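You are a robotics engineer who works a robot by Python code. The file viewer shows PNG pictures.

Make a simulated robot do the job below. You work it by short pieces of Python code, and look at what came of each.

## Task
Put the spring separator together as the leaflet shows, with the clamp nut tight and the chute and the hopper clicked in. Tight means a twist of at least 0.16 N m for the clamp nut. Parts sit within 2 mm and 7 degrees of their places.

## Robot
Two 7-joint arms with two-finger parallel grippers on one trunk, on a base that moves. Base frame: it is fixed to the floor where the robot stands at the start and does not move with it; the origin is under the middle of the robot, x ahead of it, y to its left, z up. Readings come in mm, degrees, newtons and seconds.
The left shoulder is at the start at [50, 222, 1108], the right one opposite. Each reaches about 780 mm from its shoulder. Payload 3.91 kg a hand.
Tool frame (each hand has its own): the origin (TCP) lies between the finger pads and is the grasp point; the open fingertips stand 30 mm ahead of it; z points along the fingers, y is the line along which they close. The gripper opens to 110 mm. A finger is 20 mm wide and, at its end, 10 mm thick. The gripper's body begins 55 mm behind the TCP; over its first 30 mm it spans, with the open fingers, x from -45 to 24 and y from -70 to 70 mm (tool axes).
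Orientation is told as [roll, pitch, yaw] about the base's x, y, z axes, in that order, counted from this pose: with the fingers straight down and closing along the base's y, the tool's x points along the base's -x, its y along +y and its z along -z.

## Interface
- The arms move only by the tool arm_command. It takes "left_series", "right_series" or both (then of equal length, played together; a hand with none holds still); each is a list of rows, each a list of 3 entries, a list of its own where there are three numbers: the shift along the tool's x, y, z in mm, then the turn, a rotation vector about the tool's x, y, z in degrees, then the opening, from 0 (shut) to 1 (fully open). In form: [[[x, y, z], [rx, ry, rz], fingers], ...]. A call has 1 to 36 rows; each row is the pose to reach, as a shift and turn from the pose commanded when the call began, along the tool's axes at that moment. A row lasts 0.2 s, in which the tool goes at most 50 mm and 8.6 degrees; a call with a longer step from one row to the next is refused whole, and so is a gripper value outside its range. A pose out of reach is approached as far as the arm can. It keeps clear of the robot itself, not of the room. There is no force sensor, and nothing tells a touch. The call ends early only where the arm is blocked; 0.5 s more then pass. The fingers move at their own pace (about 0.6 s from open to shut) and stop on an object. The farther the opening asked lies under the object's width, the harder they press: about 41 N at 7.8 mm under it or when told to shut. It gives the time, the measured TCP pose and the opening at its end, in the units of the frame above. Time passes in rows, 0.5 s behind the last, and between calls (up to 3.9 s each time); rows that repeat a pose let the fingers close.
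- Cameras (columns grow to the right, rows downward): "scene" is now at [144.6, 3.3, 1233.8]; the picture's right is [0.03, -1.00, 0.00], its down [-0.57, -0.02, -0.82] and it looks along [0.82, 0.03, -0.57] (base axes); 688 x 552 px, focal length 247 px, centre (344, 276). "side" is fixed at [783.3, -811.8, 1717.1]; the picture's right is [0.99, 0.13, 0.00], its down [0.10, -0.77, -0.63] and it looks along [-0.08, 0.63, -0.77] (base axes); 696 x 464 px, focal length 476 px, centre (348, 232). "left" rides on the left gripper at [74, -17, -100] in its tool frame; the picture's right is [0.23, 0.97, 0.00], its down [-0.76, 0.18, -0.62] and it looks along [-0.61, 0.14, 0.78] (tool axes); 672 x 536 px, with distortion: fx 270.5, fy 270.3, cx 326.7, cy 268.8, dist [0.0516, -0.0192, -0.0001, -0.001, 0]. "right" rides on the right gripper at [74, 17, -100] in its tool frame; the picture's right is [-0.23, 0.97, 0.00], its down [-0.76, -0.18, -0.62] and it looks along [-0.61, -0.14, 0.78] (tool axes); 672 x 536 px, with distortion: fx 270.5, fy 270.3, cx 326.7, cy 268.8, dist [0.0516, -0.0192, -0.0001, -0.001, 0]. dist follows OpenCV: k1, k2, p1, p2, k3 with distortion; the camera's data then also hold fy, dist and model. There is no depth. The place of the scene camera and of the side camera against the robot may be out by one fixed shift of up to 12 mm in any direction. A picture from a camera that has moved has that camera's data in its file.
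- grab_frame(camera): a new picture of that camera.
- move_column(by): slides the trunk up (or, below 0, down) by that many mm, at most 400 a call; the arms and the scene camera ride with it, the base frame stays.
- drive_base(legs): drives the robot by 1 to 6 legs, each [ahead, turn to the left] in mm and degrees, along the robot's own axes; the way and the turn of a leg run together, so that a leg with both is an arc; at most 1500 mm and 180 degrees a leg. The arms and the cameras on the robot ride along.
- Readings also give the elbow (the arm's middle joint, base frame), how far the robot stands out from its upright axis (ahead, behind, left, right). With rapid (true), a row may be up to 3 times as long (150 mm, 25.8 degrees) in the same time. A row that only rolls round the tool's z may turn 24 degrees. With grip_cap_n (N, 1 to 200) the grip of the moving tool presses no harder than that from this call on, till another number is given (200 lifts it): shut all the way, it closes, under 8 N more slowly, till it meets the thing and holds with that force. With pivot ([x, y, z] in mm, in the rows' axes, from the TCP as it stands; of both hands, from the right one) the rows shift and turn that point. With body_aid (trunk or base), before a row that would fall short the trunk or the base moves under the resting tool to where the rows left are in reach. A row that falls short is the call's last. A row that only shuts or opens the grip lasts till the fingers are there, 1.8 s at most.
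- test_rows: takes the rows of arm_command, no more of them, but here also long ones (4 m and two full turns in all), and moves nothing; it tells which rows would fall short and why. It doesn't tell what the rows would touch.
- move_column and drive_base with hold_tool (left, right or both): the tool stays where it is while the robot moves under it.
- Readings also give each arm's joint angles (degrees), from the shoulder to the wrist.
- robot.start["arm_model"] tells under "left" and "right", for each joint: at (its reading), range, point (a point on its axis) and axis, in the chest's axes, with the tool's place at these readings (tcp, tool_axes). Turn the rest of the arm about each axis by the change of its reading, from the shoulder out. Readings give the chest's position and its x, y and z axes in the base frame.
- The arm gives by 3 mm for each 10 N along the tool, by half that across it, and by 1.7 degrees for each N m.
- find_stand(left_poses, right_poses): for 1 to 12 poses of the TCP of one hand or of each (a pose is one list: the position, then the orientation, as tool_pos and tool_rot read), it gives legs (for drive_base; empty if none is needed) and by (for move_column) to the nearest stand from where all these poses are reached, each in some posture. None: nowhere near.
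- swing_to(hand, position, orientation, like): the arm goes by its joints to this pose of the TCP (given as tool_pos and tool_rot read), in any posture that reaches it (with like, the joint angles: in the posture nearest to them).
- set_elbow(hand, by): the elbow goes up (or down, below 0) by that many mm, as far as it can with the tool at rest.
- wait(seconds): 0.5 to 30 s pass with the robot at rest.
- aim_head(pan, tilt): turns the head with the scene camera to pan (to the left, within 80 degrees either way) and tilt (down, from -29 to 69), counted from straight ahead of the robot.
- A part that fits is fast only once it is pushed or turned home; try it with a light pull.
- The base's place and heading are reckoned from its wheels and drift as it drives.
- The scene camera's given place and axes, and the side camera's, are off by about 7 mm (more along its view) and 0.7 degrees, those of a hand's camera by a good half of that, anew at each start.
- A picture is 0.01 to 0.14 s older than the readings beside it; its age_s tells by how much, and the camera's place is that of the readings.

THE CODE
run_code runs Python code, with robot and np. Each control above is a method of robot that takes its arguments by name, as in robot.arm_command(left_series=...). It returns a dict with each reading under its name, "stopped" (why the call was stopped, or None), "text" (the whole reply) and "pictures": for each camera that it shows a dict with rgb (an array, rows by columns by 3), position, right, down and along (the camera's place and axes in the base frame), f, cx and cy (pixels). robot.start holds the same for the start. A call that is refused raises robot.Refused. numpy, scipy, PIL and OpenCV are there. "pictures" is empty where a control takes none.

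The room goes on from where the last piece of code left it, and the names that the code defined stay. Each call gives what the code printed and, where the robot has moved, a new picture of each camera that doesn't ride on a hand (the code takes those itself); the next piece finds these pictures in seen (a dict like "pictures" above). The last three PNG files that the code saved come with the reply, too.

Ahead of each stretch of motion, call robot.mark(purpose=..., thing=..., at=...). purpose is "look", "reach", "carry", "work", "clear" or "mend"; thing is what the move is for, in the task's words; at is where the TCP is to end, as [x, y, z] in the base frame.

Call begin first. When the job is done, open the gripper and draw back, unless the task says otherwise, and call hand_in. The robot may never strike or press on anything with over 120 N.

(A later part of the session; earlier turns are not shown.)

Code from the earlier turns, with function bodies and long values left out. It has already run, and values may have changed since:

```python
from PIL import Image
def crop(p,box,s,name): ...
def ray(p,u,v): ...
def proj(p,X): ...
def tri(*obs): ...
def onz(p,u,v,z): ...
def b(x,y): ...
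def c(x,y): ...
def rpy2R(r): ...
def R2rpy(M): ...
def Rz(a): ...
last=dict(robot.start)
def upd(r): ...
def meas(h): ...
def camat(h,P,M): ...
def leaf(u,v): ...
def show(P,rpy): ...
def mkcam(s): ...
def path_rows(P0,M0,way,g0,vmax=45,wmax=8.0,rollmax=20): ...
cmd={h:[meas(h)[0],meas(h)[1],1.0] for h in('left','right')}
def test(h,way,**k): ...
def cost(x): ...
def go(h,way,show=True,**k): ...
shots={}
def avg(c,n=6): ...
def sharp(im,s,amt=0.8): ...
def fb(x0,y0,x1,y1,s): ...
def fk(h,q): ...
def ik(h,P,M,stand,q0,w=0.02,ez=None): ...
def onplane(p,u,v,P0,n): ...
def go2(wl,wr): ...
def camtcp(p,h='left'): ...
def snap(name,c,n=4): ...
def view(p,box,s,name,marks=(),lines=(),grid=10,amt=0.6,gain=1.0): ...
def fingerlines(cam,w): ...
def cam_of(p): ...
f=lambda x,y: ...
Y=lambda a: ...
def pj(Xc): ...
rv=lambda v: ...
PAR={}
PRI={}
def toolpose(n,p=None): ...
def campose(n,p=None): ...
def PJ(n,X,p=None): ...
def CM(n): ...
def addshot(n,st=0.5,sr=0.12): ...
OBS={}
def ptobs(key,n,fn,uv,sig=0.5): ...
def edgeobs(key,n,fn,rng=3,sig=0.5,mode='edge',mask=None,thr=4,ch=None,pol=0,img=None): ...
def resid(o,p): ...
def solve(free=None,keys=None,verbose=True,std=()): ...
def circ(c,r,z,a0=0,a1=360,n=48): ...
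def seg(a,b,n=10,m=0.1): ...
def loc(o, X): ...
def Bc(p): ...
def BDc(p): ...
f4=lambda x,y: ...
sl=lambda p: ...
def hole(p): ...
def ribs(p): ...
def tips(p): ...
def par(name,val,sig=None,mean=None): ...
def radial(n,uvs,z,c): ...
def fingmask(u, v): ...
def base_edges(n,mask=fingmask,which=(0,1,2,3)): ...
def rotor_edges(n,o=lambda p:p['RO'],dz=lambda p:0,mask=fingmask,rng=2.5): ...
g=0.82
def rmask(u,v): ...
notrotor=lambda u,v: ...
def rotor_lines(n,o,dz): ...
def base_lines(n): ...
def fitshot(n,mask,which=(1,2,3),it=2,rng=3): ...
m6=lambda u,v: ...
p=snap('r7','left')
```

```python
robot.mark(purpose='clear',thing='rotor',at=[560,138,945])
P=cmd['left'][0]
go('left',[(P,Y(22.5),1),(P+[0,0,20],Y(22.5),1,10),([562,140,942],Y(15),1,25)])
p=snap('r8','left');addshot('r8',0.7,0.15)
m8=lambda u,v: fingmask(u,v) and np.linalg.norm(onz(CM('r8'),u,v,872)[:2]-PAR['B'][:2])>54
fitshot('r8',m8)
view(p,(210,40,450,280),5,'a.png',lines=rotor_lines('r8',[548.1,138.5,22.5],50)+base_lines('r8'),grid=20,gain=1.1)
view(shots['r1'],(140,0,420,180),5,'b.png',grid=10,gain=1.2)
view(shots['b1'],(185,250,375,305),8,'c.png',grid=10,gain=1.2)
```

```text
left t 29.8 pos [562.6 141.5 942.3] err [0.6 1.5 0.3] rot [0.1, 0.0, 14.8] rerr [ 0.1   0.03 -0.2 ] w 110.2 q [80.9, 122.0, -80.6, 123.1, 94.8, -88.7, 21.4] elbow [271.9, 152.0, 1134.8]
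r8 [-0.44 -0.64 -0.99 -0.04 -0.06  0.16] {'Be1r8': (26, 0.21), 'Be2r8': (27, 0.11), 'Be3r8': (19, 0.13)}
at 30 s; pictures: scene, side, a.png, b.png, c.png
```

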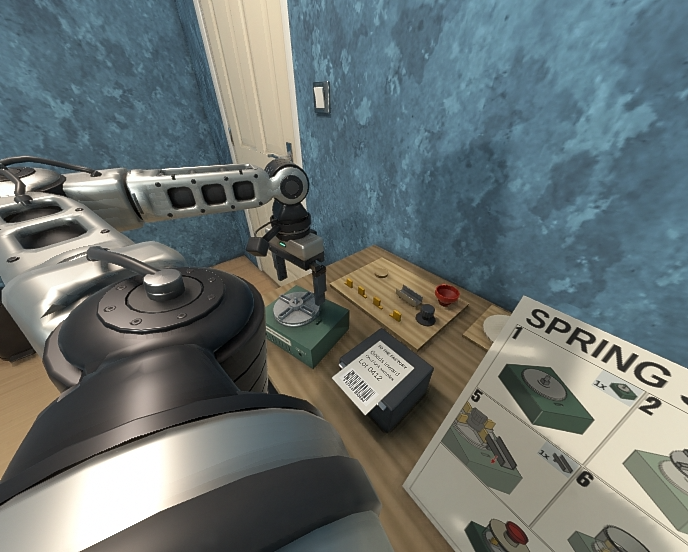

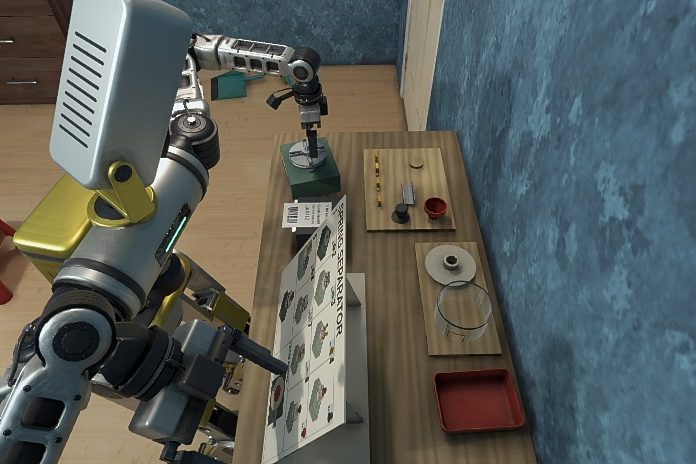

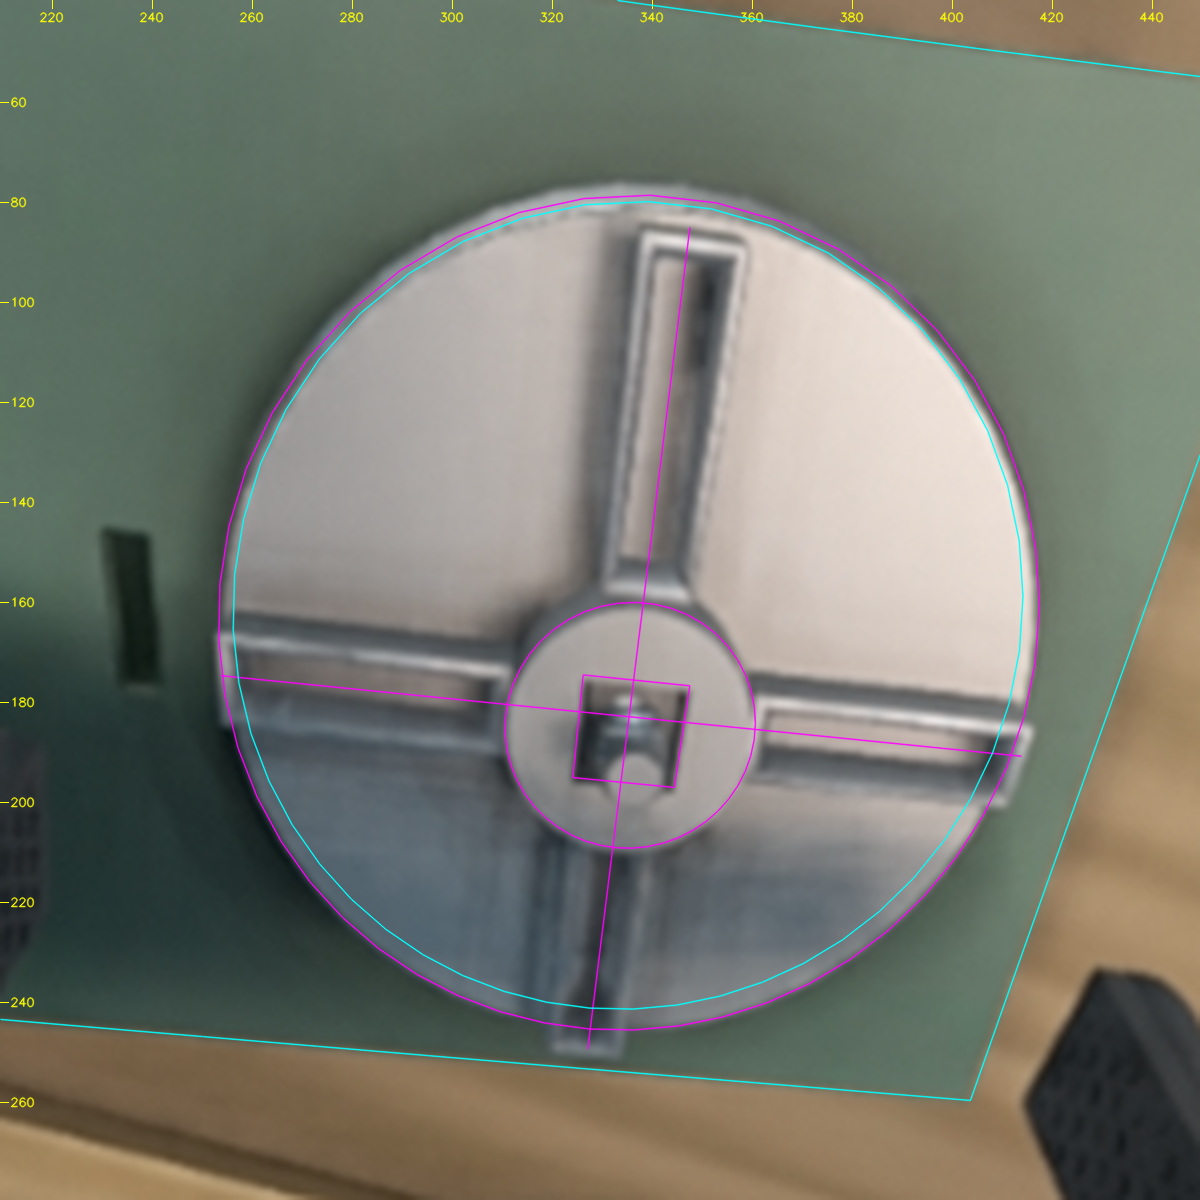

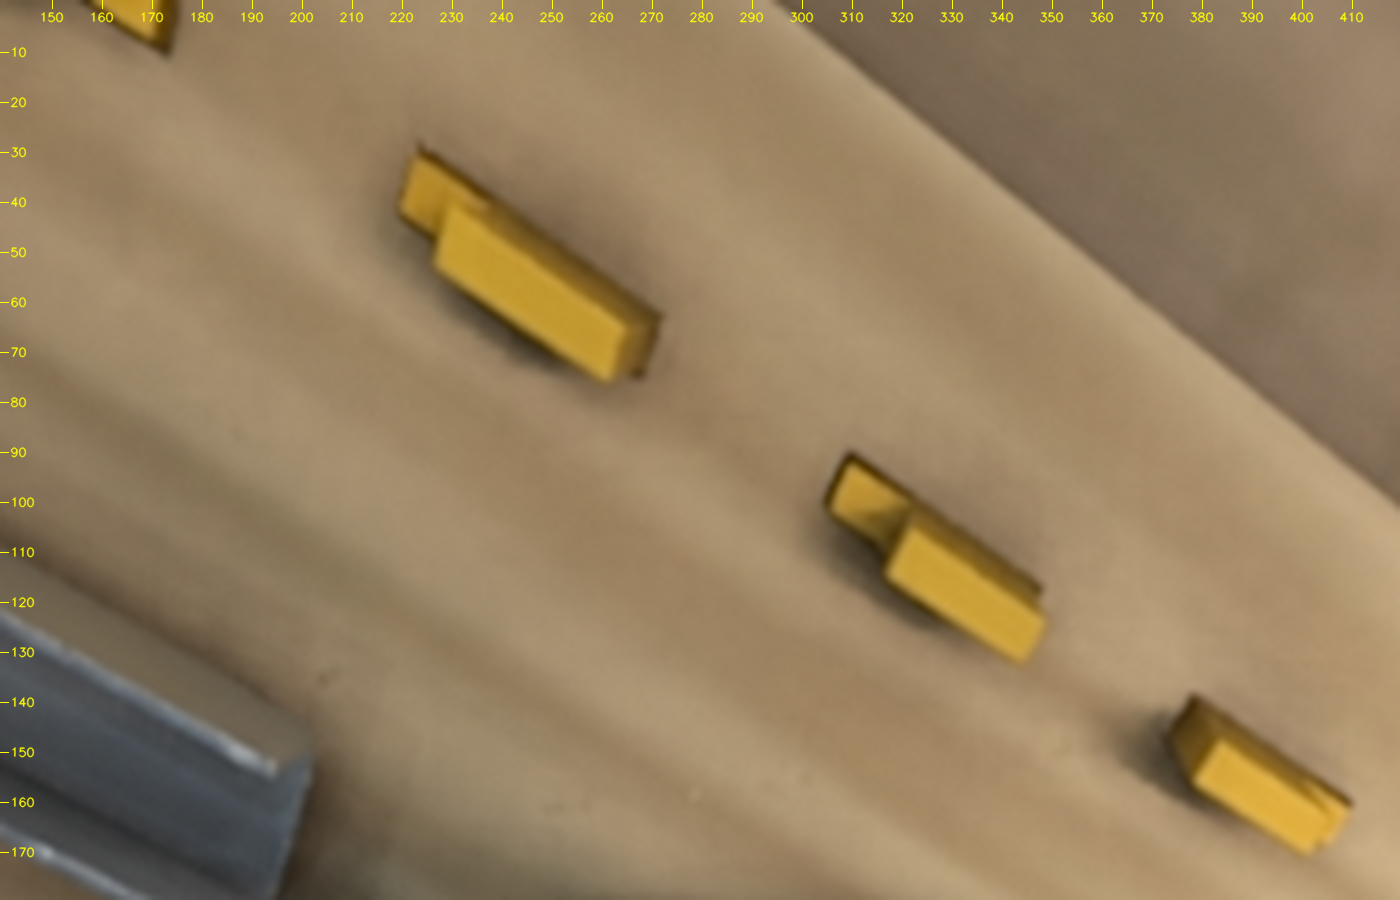

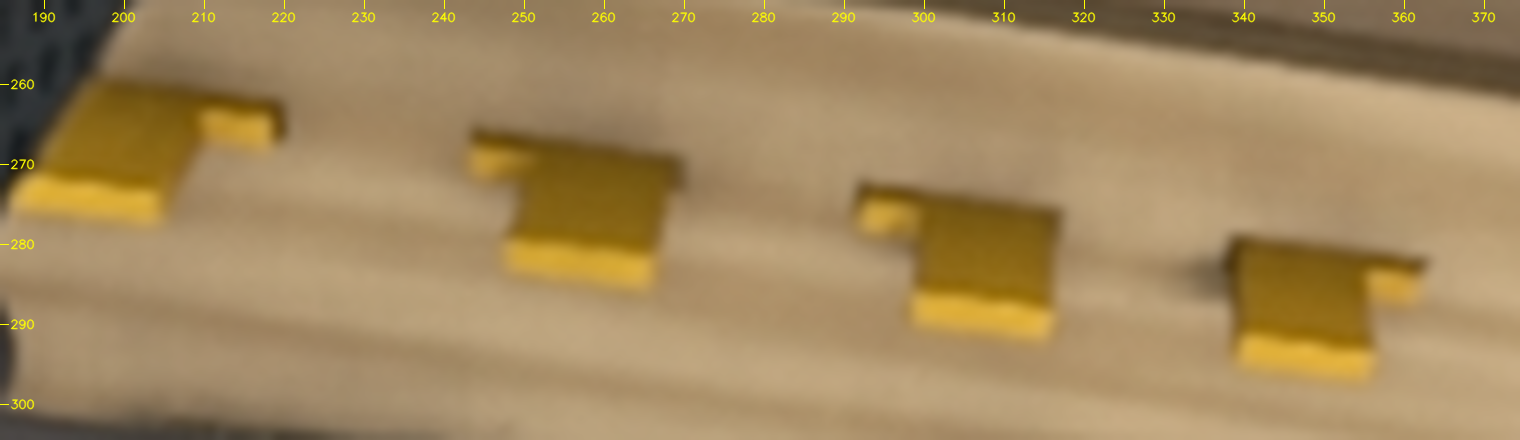

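```python
# vane frame: origin mid of the blade's top face, x toward the toe
par('Vd',[10.,3.5,19.]);par('Vz',[833.,814.])   # half length, half thickness, toe end; top z, toe z
par('V1',[729,198,97.7]);par('V2',[735,152,-82.3]);par('V3',[742,97,-82.3]);par('V4',[751,34,97.7])
def vtop(p,k): a,t,e=p['Vd'];z=p['Vz'][0];return loc(p[k],[[a,t,z],[a,-t,z],[-a,-t,z],[-a,t,z]])
def vtoe(p,k): a,t,e=p['Vd'];z=p['Vz'][1];return loc(p[k],[[e,t,z],[e,-t,z]])
def vbot(p,k): a,t,e=p['Vd'];z=p['BDz'][0];return loc(p[k],[[e,t,z],[e,-t,z],[-a,-t,z],[-a,t,z]])
g5=lambda x,y:(140+(x+.5)/5-.5,(y+.5)/5-.5);g8=lambda x,y:(185+(x+.5)/8-.5,250+(y+.5)/8-.5)
# V1: toe +y, local +y = toward robot
ptobs('v1r1','r1',lambda p:vtop(p,'V1'),[g5(1333,812),g5(1308,856),g5(1192,780),g5(1218,737)],0.6)
ptobs('v2r1','r1',lambda p:vtop(p,'V2'),[g5(885,576),g5(910,523),g5(1048,618),g5(1023,664)],0.6)
ptobs('v3r1','r1',lambda p:vtop(p,'V3'),[g5(432,265),g5(450,200),g5(628,323),g5(607,385)],0.6)
ptobs('v2r1t','r1',lambda p:vtoe(p,'V2'),[g5(828,508),g5(850,460)],0.6)
ptobs('v3r1t','r1',lambda p:vtoe(p,'V3'),[g5(397,212),g5(418,150)],0.6)
ptobs('v1r1b','r1',lambda p:vbot(p,'V1')[[0,3]],[g5(1355,802),g5(1193,692)],0.6)
ptobs('v2r1b','r1',lambda p:vbot(p,'V2')[[1,2]],[g5(849,449),g5(1044,586)],0.6)
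ptobs('v3r1b','r1',lambda p:vbot(p,'V3')[[1,2]],[g5(418,141),g5(663,314)],0.6)
ptobs('v1b1','b1',lambda p:vtop(p,'V1'),[g8(1378,347),g8(1372,380),g8(1234,366),g8(1236,333)],0.6)
ptobs('v2b1','b1',lambda p:vtop(p,'V2'),[g8(911,325),g8(912,291),g8(1056,306),g8(1052,340)],0.6)
ptobs('v3b1','b1',lambda p:vtop(p,'V3'),[g8(503,273),g8(507,238),g8(657,254),g8(652,289)],0.6)
ptobs('v4b1','b1',lambda p:vtop(p,'V4')[:2],[g8(168,188),g8(160,226)],0.6)
ptobs('v1b1b','b1',lambda p:vbot(p,'V1')[[0,3]],[g8(1428,256),g8(1229,234)],0.6)
ptobs('v2b1b','b1',lambda p:vbot(p,'V2')[[1,2]],[g8(857,182),g8(1063,208)],0.6)
ptobs('v3b1b','b1',lambda p:vbot(p,'V3')[[1,2]],[g8(472,127),g8(683,156)],0.6)
ptobs('v4b1b','b1',lambda p:vbot(p,'V4')[[0,3]],[g8(285,100),g8(95,77)],0.6)
ptobs('v1b1t','b1',lambda p:vtoe(p,'V1'),[g8(1424,272),g8(1420,303)],0.6)
ptobs('v4b1t','b1',lambda p:vtoe(p,'V4'),[g8(277,115),g8(271,150)],0.6)
ptobs('v4b0','b0',lambda p:vtop(p,'V4').mean(0),[f4(270,1045)],0.6)
PRI['V4']=(np.array([751,34,97.7]),np.array([30,30,0.5]))
solve(free=['Vd','Vz','V1','V2','V3','V4'],keys=[k for k in OBS if k[0]=='v'])
# seated rotor
par('RS',[548.1,138.5,22.5]);par('RSz',[50.])
def ribs_at(p,o,dz): a,z=p['ROrib'];z=z+dz;return loc(o,[[-a,0,z],[a,0,z],[0,-a,z],[0,a,z]])
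ptobs('rb8','r8',lambda p:ribs_at(p,p['RS'],p['RSz'][0]),[(348.5,87.8),(327,249.5),(254.2,175.2),(413,192.3)],0.6)
for it in range(2):
    rotor_edges('r8',lambda p:p['RS'],lambda p:p['RSz'][0],rng=2)
    for j in(1,2): OBS.pop(f'rd{j}r8',None)
    solve(free=['RS','RSz'],keys=[k for k in OBS if OBS[k]['n']=='r8'],verbose=bool(it))
view(shots['r3'],(305,120,385,220),12,'a.png',grid=5,gain=1.0)
```

```text
Vd [10.03  3.13 19.38] +- [0.09 0.07 0.17]
  Vz [832.13 813.29] +- [0.31 0.57]
  V1 [728.26 199.52  98.44] +- [0.16 0.19 0.73]
  V2 [734.5  153.1  -81.76] +- [0.15 0.14 0.56]
  V3 [741.92  97.42 -81.91] +- [0.14 0.12 0.49]
  V4 [750.84  32.69  97.7 ] +- [0.46 0.34 0.49]
{'v1r1': (4, 0.36), 'v2r1': (4, 0.22), 'v3r1': (4, 0.14), 'v2r1t': (2, 0.44), 'v3r1t': (2, 0.59), 'v1r1b': (2, 0.72), 'v2r1b': (2, 0.77), 'v3r1b': (2, 1.08), 'v1b1': (4, 0.41), 'v2b1': (4, 0.34), 'v3b1': (4, 0.34), 'v4b1': (2, 0.6), 'v1b1b': (2, 0.58), 'v2b1b': (2, 0.62), 'v3b1b': (2, 0.36), 'v4b1b': (2, 1.9), 'v1b1t': (2, 0.36), 'v4b1t': (2, 0.53), 'v4b0': (1, 0.4)}
  RS [549.14 139.14  22.04] +- [0.14 0.1  0.22]
  RSz [48.37] +- [0.33]
{'Be1r8': (26, 0.21), 'Be2r8': (27, 0.11), 'Be3r8': (19, 0.13), 'rb8': (4, 0.3), 'rd0r8': (8, 0.22), 'rd3r8': (8, 0.13), 'rhr8': (30, 0.41), 'rq0r8': (5, 0.12), 'rq1r8': (5, 0.11), 'rq2r8': (1, 0.19), 'rq3r8': (5, 0.11)}
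at 30 s; pictures: a.png
```

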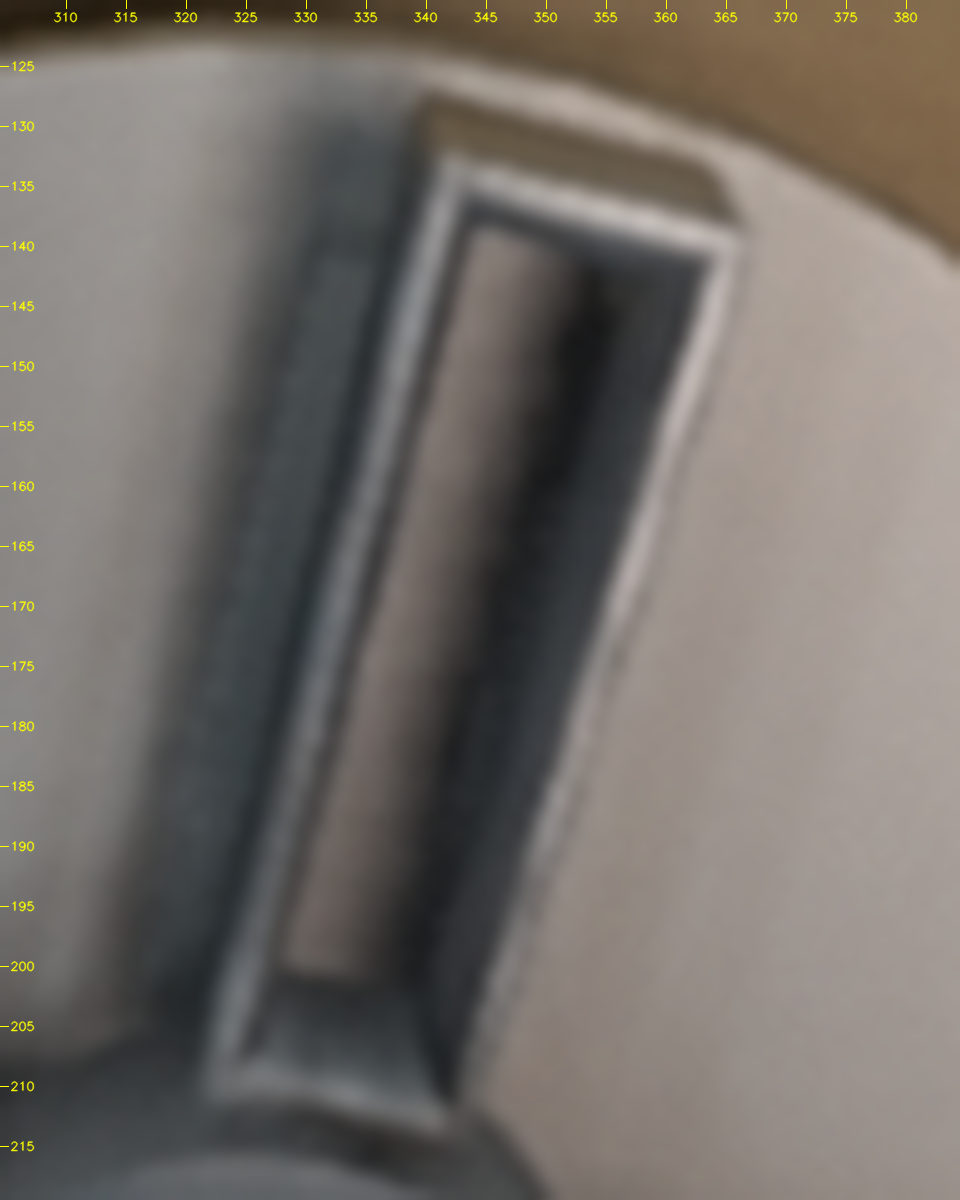

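```python
RSo=lambda p:np.r_[p['B'][:2],p['RSy'][0]]
par('RSy',[22.2]);del PAR['RS']
ptobs('rb8','r8',lambda p:ribs_at(p,RSo(p),p['RSz'][0]),[(348.5,87.8),(327,249.5),(254.2,175.2),(413,192.3)],0.6)
ptobs('st8','r8',lambda p:loc(p['B'],[0,0,p['studz'][0]]),(336.3,195.5),0.5)
ptobs('sl8','r8',sl,[(234.7,145.8),(237.8,176.8)],0.6)
PAR['d_r8'][:2]-=[1.1,.7]
import time;t0=time.time()
for it in range(2):
    rotor_edges('r8',RSo,lambda p:p['RSz'][0],rng=2)
    for j in(1,2): OBS.pop(f'rd{j}r8',None)
    solve(verbose=False if it==0 else [k for k in PAR if k[0]!='V'])
print(time.time()-t0)
print({k:(len(OBS[k]['uv']),round(float(np.sqrt(np.mean(resid(OBS[k],PAR)**2))),2)) for k in OBS if OBS[k]['n'] in('r8','b0','b1','r5')})
for n in('b0','b1','r1','r2','r3','r5','r6','r7','r8'):
    p=shots[n];a=p['tcp'][0]-p['cmd'][0];bb=camtcp(p)[0]-p['cmd'][0]
    print(n,'vis',PAR['d_'+n][:3].round(1),'read',a.round(1),'cam',bb.round(1),'chest',p['chest'][0])
```

```text
ct [-1.68 -0.06  1.66] +- [0.7  0.31 1.19]
  cr [-0.17 -0.02 -0.28] +- [0.08 0.08 0.11]
  d_b0 [ 0.09 -0.39  0.46 -0.08  0.03 -0.01] +- [0.36 0.38 0.38 0.1  0.09 0.09]
  d_b1 [-0.02  0.84 -0.41  0.04  0.08 -0.14] +- [0.31 0.29 0.26 0.09 0.09 0.08]
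  d_r1 [-0.06 -0.43 -0.63 -0.04  0.17  0.04] +- [0.31 0.29 0.33 0.09 0.09 0.09]
  d_r2 [ 0.24 -0.46  0.12 -0.03  0.05 -0.02] +- [0.32 0.31 0.3  0.1  0.1  0.1 ]
  B [548.41 138.78  22.54] +- [0.66 0.44 0.11]
  Bz [858.23] +- [1.43]
  Bext [-64.8   65.91  65.76 -95.91] +- [0.34 0.33 0.3  0.38]
  plat [ 49.66 865.35] +- [0.22 1.46]
  studz [894.21] +- [1.44]
  slot [  9.69 -63.51] +- [0.15 0.29]
  BD [687.76 240.98   7.74] +- [0.58 0.58 0.14]
  BDz [810.42] +- [1.27]
  BDext [ 221.4 -300.2] +- [0.68 1.29]
  RO [837.71 188.08  35.18] +- [0.64 0.59 0.25]
  ROhub [ 14.68 834.27] +- [0.07 1.28]
  ROdisc [ 49.9  822.08] +- [0.2 1.3]
  ROhole [6.18] +- [0.05]
  ROrib [ 48.23 829.93] +- [0.22 1.31]
  fing [55.56  9.51 29.98] +- [0.5  0.22 0.3 ]
  boss [ 13.91 866.71] +- [0.09 1.5 ]
  d_r3 [-0.05  0.58  0.48  0.05 -0.05  0.  ] +- [0.32 0.31 0.3  0.11 0.11 0.12]
  d_r5 [-0.12 -0.18  0.26 -0.03  0.01  0.13] +- [0.34 0.35 0.29 0.12 0.12 0.1 ]
  RO5 [547.36 137.91  20.83] +- [0.69 0.47 1.21]
  RO5z [90.05] +- [0.4]
  d_r6 [-0.09  0.39  0.17  0.06 -0.1  -0.02] +- [0.38 0.35 0.33 0.12 0.12 0.1 ]
  d_r7 [ 0.74  0.34  0.65  0.08 -0.15 -0.01] +- [0.37 0.35 0.35 0.12 0.12 0.1 ]
  d_r8 [-0.93 -0.83 -1.1   0.04 -0.12  0.14] +- [0.32 0.31 0.28 0.1  0.11 0.1 ]
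  RSz [48.47] +- [0.53]
  RSy [22.1] +- [0.26]
42.75631046295166
{'Bc0': (4, 0.65), 'Bc1': (2, 0.41), 'st0': (1, 0.11), 'st1': (1, 0.35), 'sl0': (2, 0.45), 'sl1': (2, 0.28), 'bd0': (1, 0.37), 'bd1': (1, 0.3), 'Be1b0': (14, 0.15), 'Be2b0': (14, 0.12), 'Be3b0': (14, 0.16), 'Be1b1': (12, 0.13), 'Be2b1': (14, 0.1), 'Be3b1': (14, 0.11), 'plb0': (48, 0.65), 'plb1': (41, 0.4), 'bo1': (48, 0.2), 'bo0': (40, 0.38), 'rd0r5': (8, 0.17), 'rd1r5': (8, 0.8), 'rd2r5': (8, 0.32), 'rd3r5': (7, 0.14), 'rhr5': (26, 0.49), 'rq0r5': (5, 0.1), 'rq1r5': (5, 0.23), 'rq2r5': (5, 2.03), 'rq3r5': (5, 0.36), 'Be1r5': (5, 0.12), 'Be3r5': (9, 0.11), 'Bc5': (2, 0.28), 'sl5': (2, 0.95), 'plr5': (10, 0.85), 'Be1r8': (26, 0.14), 'Be2r8': (27, 0.12), 'Be3r8': (19, 0.12), 'v1b1': (4, 0.31), 'v2b1': (4, 0.21), 'v3b1': (4, 0.23), 'v4b1': (2, 0.58), 'v1b1b': (2, 0.41), 'v2b1b': (2, 0.41), 'v3b1b': (2, 0.19), 'v4b1b': (2, 1.98), 'v1b1t': (2, 0.29), 'v4b1t': (2, 0.54), 'v4b0': (1, 0.34), 'rb8': (4, 0.22), 'rd0r8': (8, 0.2), 'rd3r8': (8, 0.09), 'rhr8': (30, 0.4), 'rq0r8': (5, 0.17), 'rq1r8': (5, 0.11), 'rq2r8': (3, 1.52), 'rq3r8': (5, 0.12), 'st8': (1, 0.3), 'sl8': (2, 0.23)}
b0 vis [ 0.1 -0.4  0.5] read [0. 0. 0.] cam [ 0.5 -0.4 -0.2] chest [ 319.3 -339.4 1110.8]
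b1 vis [-0.   0.8 -0.4] read [-1.2  0.4 -0.8] cam [-0.5  0.  -0.6] chest [ 318.3 -339.1 1111.6]
r1 vis [-0.1 -0.4 -0.6] read [-0.2 -1.3 -0.5] cam [ 0.5 -1.4 -1.6] chest [ 318.  -339.1 1111.6]
r2 vis [ 0.2 -0.5  0.1] read [-0.5 -1.  -0.7] cam [-0.8 -0.1 -0.1] chest [ 318.3 -339.1 1111.6]
r3 vis [-0.   0.6  0.5] read [-1.6 -0.5 -0.7] cam [-0.4  0.5 -0.4] chest [ 318.4 -339.  1111.6]
r5 vis [-0.1 -0.2  0.3] read [0.4 1.2 0.5] cam [ 1.4  0.3 -0.1] chest [ 319.  -339.9 1111.5]
r6 vis [-0.1  0.4  0.2] read [-0.3  0.5  0.1] cam [0.7 0.3 0.5] chest [ 318.8 -339.3 1107.5]
r7 vis [0.7 0.3 0.6] read [1.  1.1 0.4] cam [1.8 0.5 0.9] chest [ 318.7 -339.2 1107.5]
r8 vis [-0.9 -0.8 -1.1] read [0.6 1.5 0.3] cam [-0.3 -1.4  0.1] chest [ 319.1 -337.7 1111.8]
at 30 s; pictures: none, as the robot has not moved
```

```python
def toloc(o,X): return ((np.atleast_2d(X)-[o[0],o[1],0])@Rz(o[2])).round(2)
c3=CM('r3');zr=PAR['ROrib'][1];zd=PAR['ROdisc'][1]
print('rim',[toloc(PAR['RO'],onz(c3,*a,zr))[0,:2] for a in((341.3,132.3),(367,139),(343.3,135.7),(364,140.7),(325,208),(342,211.5))])
print('floor',[toloc(PAR['RO'],onz(c3,*a,zd))[0,:2] for a in((328,200.3),(338.5,202.3),(344,138.5),(339.5,126.7),(362.7,133))])
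view(shots['r3'],(215,190,310,255),12,'b.png',grid=5,gain=1.0)
solve(free=['Vd','Vz','V1','V2','V3','V4'],keys=[k for k in OBS if k[0]=='v'],verbose=('Vd','Vz','V1','V2','V3','V4'))
go_=22/110
v=PAR['V1']
way=[([640,165,935],Y(-25),0.6),([715,195,895],Y(-72),go_),([v[0],v[1],874],Y(-82),go_,15)]
r=test('left',way)
if 'every row' in r['text']:
    robot.mark(purpose='reach',thing='vane 1',at=[v[0],v[1],847])
    go('left',way);p=snap('v1a','left');addshot('v1a',0.7,0.15)
    def vane_lines(n,k):
        t=vtop(PAR,k);b_=vbot(PAR,k);e=vtoe(PAR,k)
        return [PJ(n,np.vstack([t,t[:1]])),(PJ(n,np.vstack([b_,b_[:1]])),(0,255,255)),PJ(n,e)]
    view(p,(240,120,420,300),7,'a.png',lines=vane_lines('v1a','V1')+vane_lines('v1a','V2'),grid=10)
    Image.fromarray(p['rgb']).save('c.png')
```

```text
rim [array([-48.44,  -4.49]), array([-48.48,   6.05]), array([-47.42,  -3.38]), array([-47.59,   5.06]), array([-16.04,  -3.48]), array([-16.16,   4.68])]
floor [array([-16.56,  -2.13]), array([-16.76,   3.15]), array([-44.94,  -1.95]), array([-48.73,  -4.9 ]), array([-48.67,   5.08])]
  Vd [10.05  3.15 19.41] +- [0.09 0.07 0.16]
  Vz [832.35 813.73] +- [0.3  0.56]
  V1 [728.4  199.27  98.8 ] +- [0.16 0.18 0.7 ]
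  V2 [734.71 152.92 -81.59] +- [0.15 0.14 0.55]
  V3 [742.22  97.36 -81.79] +- [0.14 0.12 0.49]
  V4 [750.83  32.98  97.71] +- [0.45 0.34 0.49]
13 rows: every row is in reach
left t 32.9 pos [727.1 199.4 873.4] err [-1.3  0.1 -0.6] rot [0.0, 0.0, -82.0] rerr [0. 0. 0.] w 21.8 q [71.9, 88.0, -80.3, 81.5, 90.7, -81.6, -83.6] elbow [446.6, 171.7, 1105.2]
at 33 s; pictures: scene, side, b.png, a.png, c.png
```

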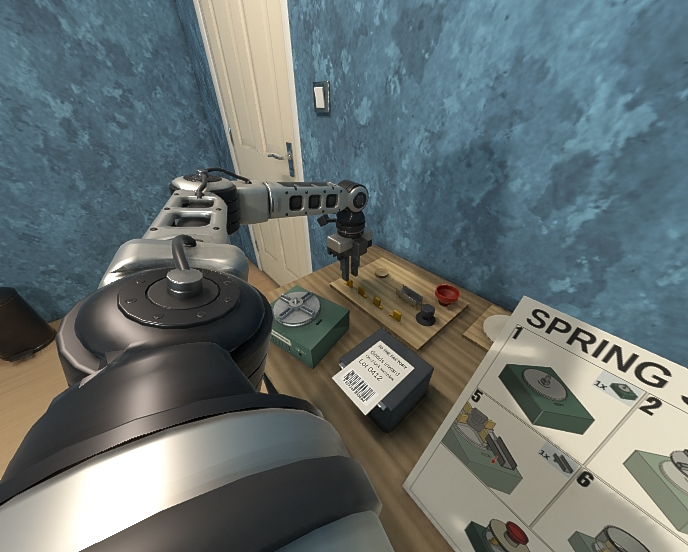

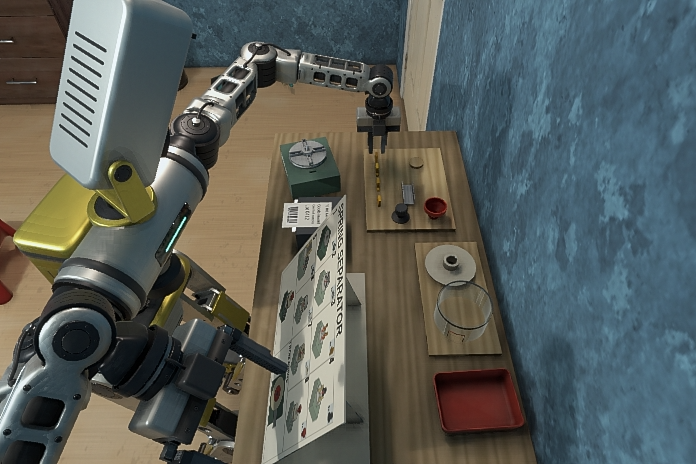

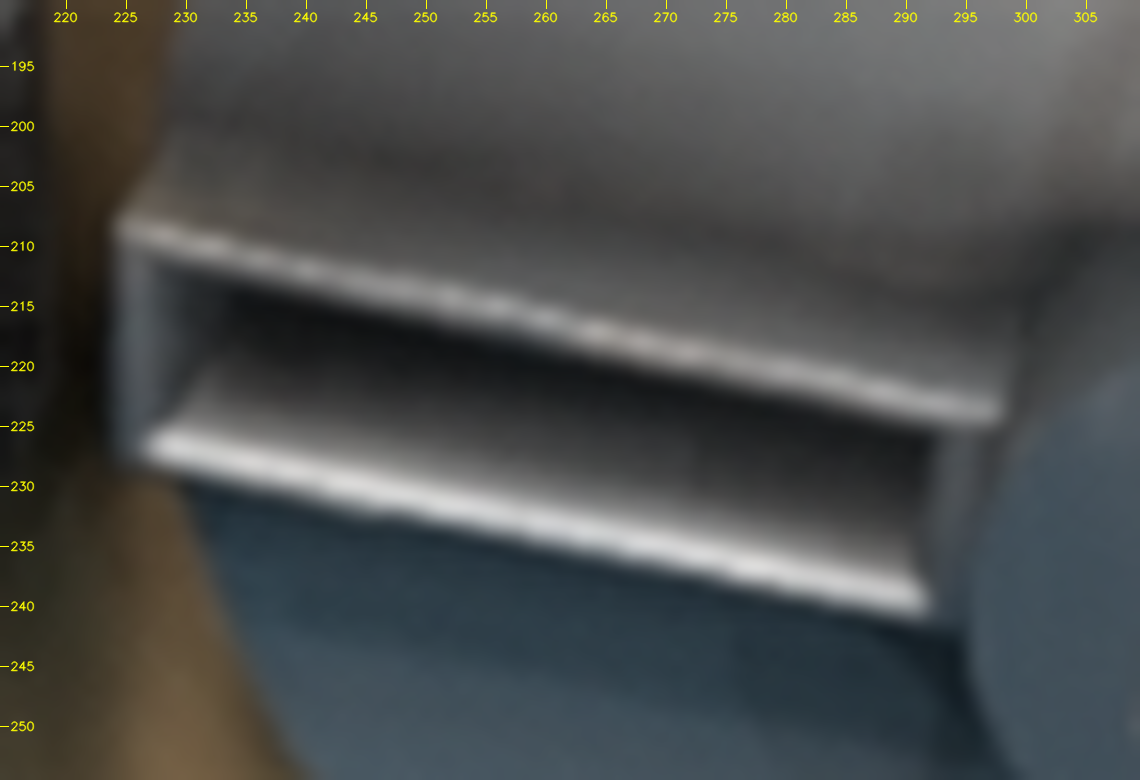

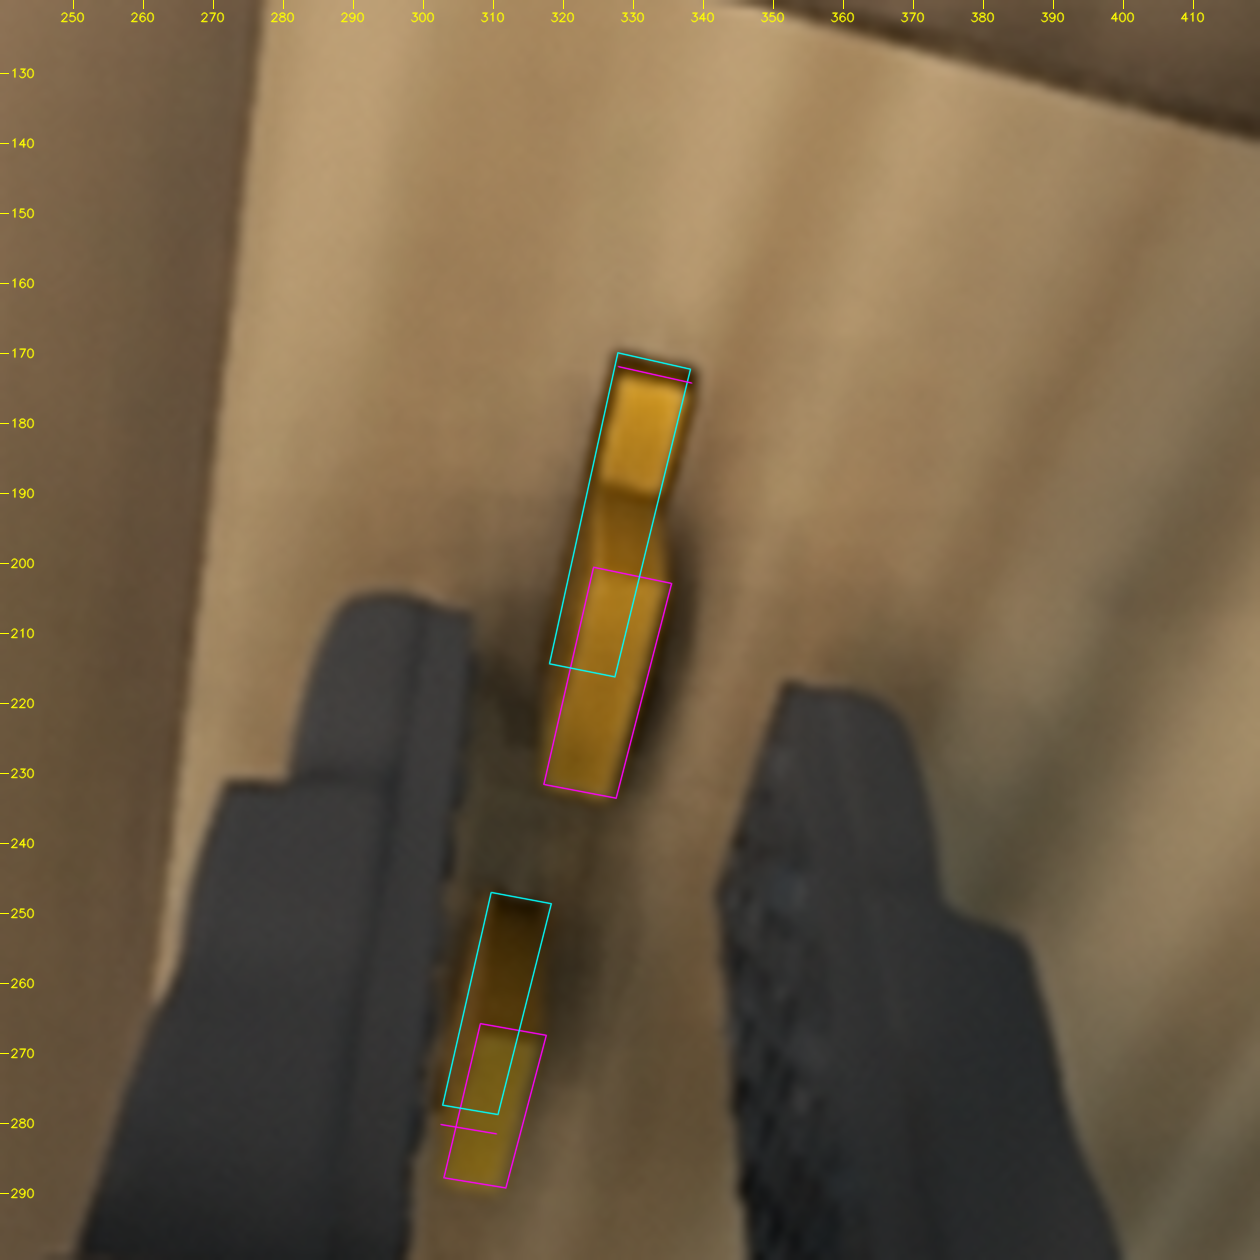

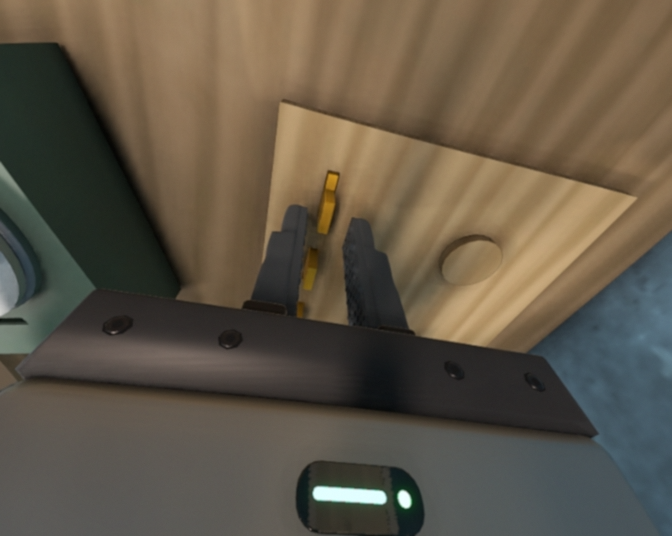

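```python
def pocket(ang,r=36.0,dy=0):
    a=np.radians(PAR['RSy'][0]+ang);return PAR['B'][:2]+r*np.array([np.cos(a),np.sin(a)])+dy*np.array([-np.sin(a),np.cos(a)])
x,y=v[:2]
go('left',[([x,y,847],Y(-82),go_,9),([x,y,847],Y(-82),0)])
p=snap('v1b','left')
if 2<last['left_gripper_width']<8:
    t=pocket(270);yw=PAR['RSy'][0]-90
    robot.mark(purpose='carry',thing='vane 1',at=[t[0],t[1],916])
    go('left',[([x,y,862],Y(-82),0,8),([x-8,y-3,895],Y(-80),0,20),([680,172,940],Y(-76),0,35),([590,120,950],Y(yw),0,40),([t[0],t[1],943],Y(yw),0,18),([t[0],t[1],929],Y(yw),0,8)])
    p=snap('v1c','left');addshot('v1c',0.7,0.15)
    view(p,(230,50,430,300),5,'a.png',lines=rotor_lines('v1c',RSo(PAR),PAR['RSz'][0])+base_lines('v1c'),grid=10)
    Image.fromarray(p['rgb']).save('c.png')
    view(shots['v1b'],(280,170,380,290),9,'b.png',grid=10,gain=1.3)
```

```text
left t 34.7 pos [728.  198.7 847.6] err [-0.4 -0.6  0.6] rot [0.1, 0.0, -81.8] rerr [ 0.01 -0.1   0.2 ] w 4.6 q [69.0, 87.0, -82.0, 80.2, 91.2, -77.0, -83.8] elbow [447.1, 169.6, 1101.7]
left t 37.8 pos [561.  104.9 929.2] err [-1.  -0.5  0.2] rot [0.0, 0.2, -67.8] rerr [0.19 0.08 0.1 ] w 4.6 q [82.5, 120.8, -83.9, 129.7, 92.6, -87.4, -53.8] elbow [277.5, 155.7, 1130.7]
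at 38 s; pictures: scene, side, a.png, c.png, b.png
```

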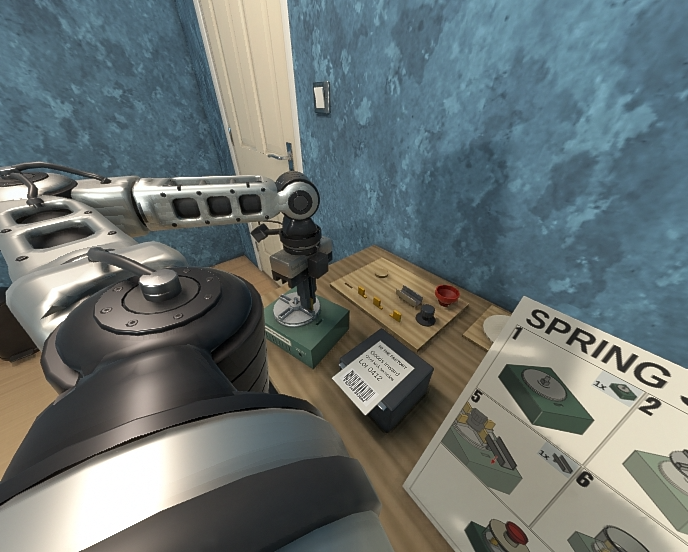

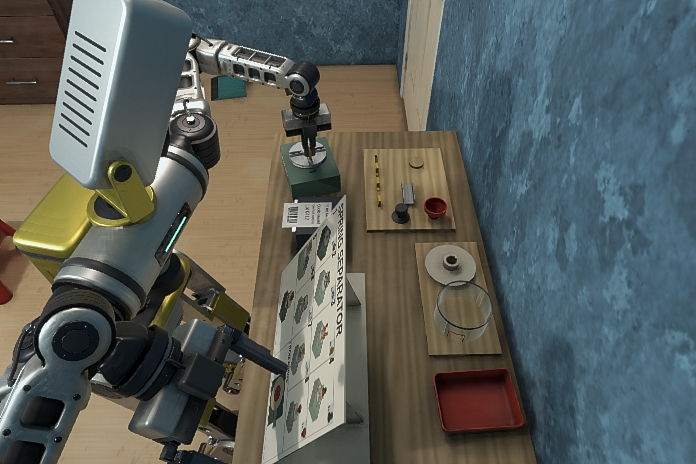

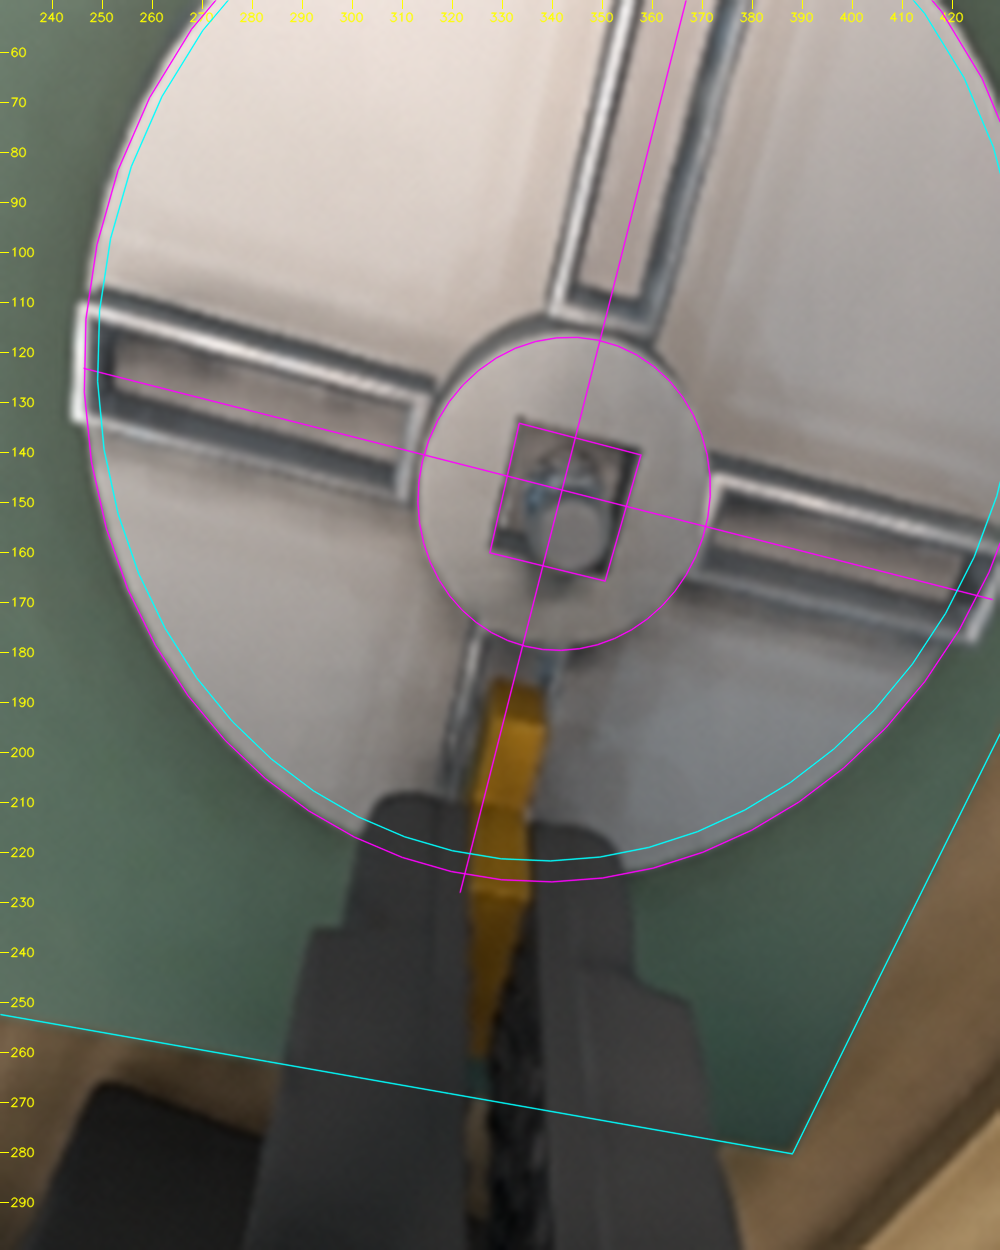

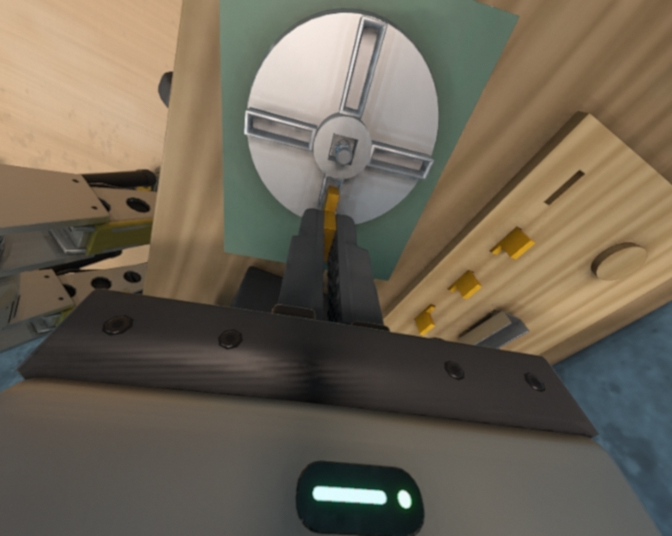

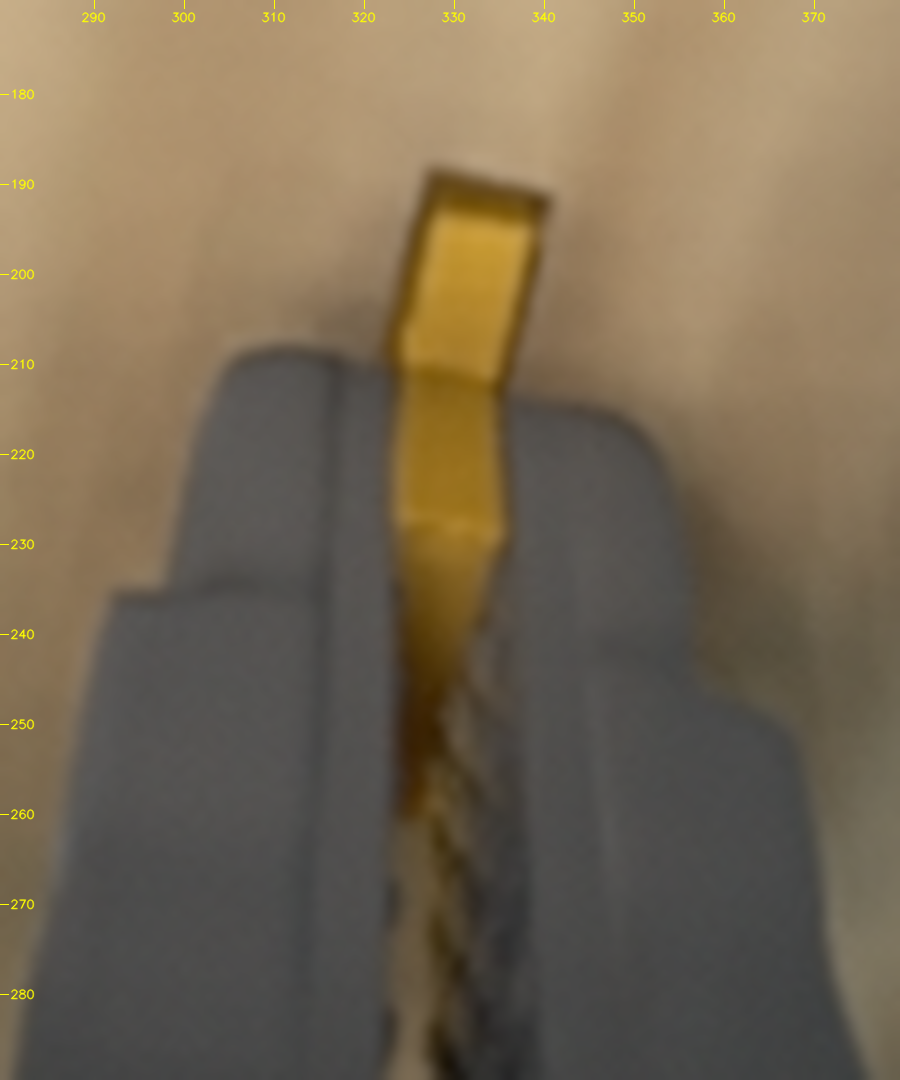

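```python
def tool_on_z(u,v,z): return onz(CM('tool'),u,v,z)
for nm,uv,z in(('top front',(329.7,229),14.8),('top back',(323.5,261),14.8),('toe root',(329.7,211.2),33.4),('toe end',(333.3,193.7),33.4),('bottom',(333,185.8),45.4),('bottom',(333,185.8),43.4)):
    print(nm,tool_on_z(*uv,z))
def closedmask(u,v): return v<288+(u-100)*0.148-4 and not(v>180 and abs(u-331)<14) and not(v>203 and abs(u-330)<30+(v-203)*0.3)
def rim(p,ang,side,r0=19,r1=46):
    o=RSo(p)+[0,0,ang];z=p['ROrib'][1]+p['RSz'][0];w=p['rimw'][0]
    return seg(*loc(o,[[r0,side*w,z],[r1,side*w,z]]),8,0)
par('rimw',[4.7],0.3)
def fitbase(n,mask=closedmask,angs=(0,90,180,270),it=2,verbose=True,free=('RSy',)):
    cm=CM(n)
    out=lambda u,v: mask(u,v) and np.linalg.norm(onz(cm,u,v,871)[:2]-PAR['B'][:2])>54
    for k in range(it):
        for i in range(4):
            a,b_=Bc(PAR)[i],Bc(PAR)[(i+1)%4];nrm=np.cross([0,0,1.],b_-a)
            if (cm['position']-a)@nrm<0:   # only silhouette edges
                edgeobs(f'Be{i}{n}',n,lambda p,i=i:seg(Bc(p)[i],Bc(p)[(i+1)%4],24,0.04),rng=3,sig=0.35,mask=out,ch=[-1,1,0],thr=1.5)
        edgeobs('rh'+n,n,lambda p:circ(p['B'],p['ROhub'][0],p['ROhub'][1]+p['RSz'][0],n=30),rng=2,sig=0.4,mask=mask)
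        d=np.degrees(np.arctan2(*(PAR['B'][:2]-cm['position'][:2])[::-1]))
        edgeobs('rd'+n,n,lambda p:circ(p['B'],p['ROdisc'][0],p['ROdisc'][1]+p['RSz'][0],d-80,d+80,30),rng=2.5,sig=0.4,mask=mask)
        for a in angs:
            for s in(-1,1): edgeobs(f'rim{a}_{s}{n}',n,lambda p,a=a,s=s:rim(p,a,s),rng=2.2,sig=0.6,mode='bright',mask=mask,thr=3)
        keys=[k for k in OBS if OBS[k]['n']==n]
        solve(free=['d_'+n]+list(free),keys=keys,verbose=False)
    if verbose: print(n,PAR['d_'+n].round(2),'RSy',PAR['RSy'].round(2),{k[:-len(n)]:(len(OBS[k]['uv']),round(float(np.sqrt(np.mean(resid(OBS[k],PAR)**2))),2)) for k in keys})
fitbase('v1c')
def inworld(n,Xt): P,M=toolpose(n);return np.atleast_2d(Xt)@M.T+P
print('toe end / heel in pocket frame',toloc(RSo(PAR)+[0,0,270],inworld('v1c',[tool_on_z(333.3,193.7,33.4),tool_on_z(329.7,229,14.8)])))
view(shots['v1c'],(300,160,365,270),10,'a.png',lines=[PJ('v1c',rim(PAR,270,s,16,48)) for s in(-1,1)],grid=5,gain=1.4)
```

```text
top front [ 8.5 -0.2 14.8]
top back [-10.9   1.2  14.8]
toe root [ 8.5  0.  33.4]
toe end [18.3 -0.5 33.4]
bottom [17.7 -0.2 45.4]
bottom [18.5 -0.5 43.4]
v1c [ 0.44 -0.42 -0.82  0.13 -0.14  0.15] RSy [22.08] {'Be0': (20, 0.37), 'Be1': (3, 0.17), 'Be2': (24, 0.15), 'Be3': (8, 0.08), 'rh': (28, 0.68), 'rd': (19, 0.52), 'rim0_-1': (8, 0.17), 'rim0_1': (8, 0.07), 'rim90_-1': (8, 0.28), 'rim90_1': (8, 0.24), 'rim180_-1': (8, 0.07), 'rim180_1': (8, 0.23)}
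toe end / heel in pocket frame [[ 1.8220e+01 -1.9000e-01  8.9479e+02]
 [ 2.8040e+01  8.0000e-02  9.1338e+02]]
at 38 s; pictures: a.png
```

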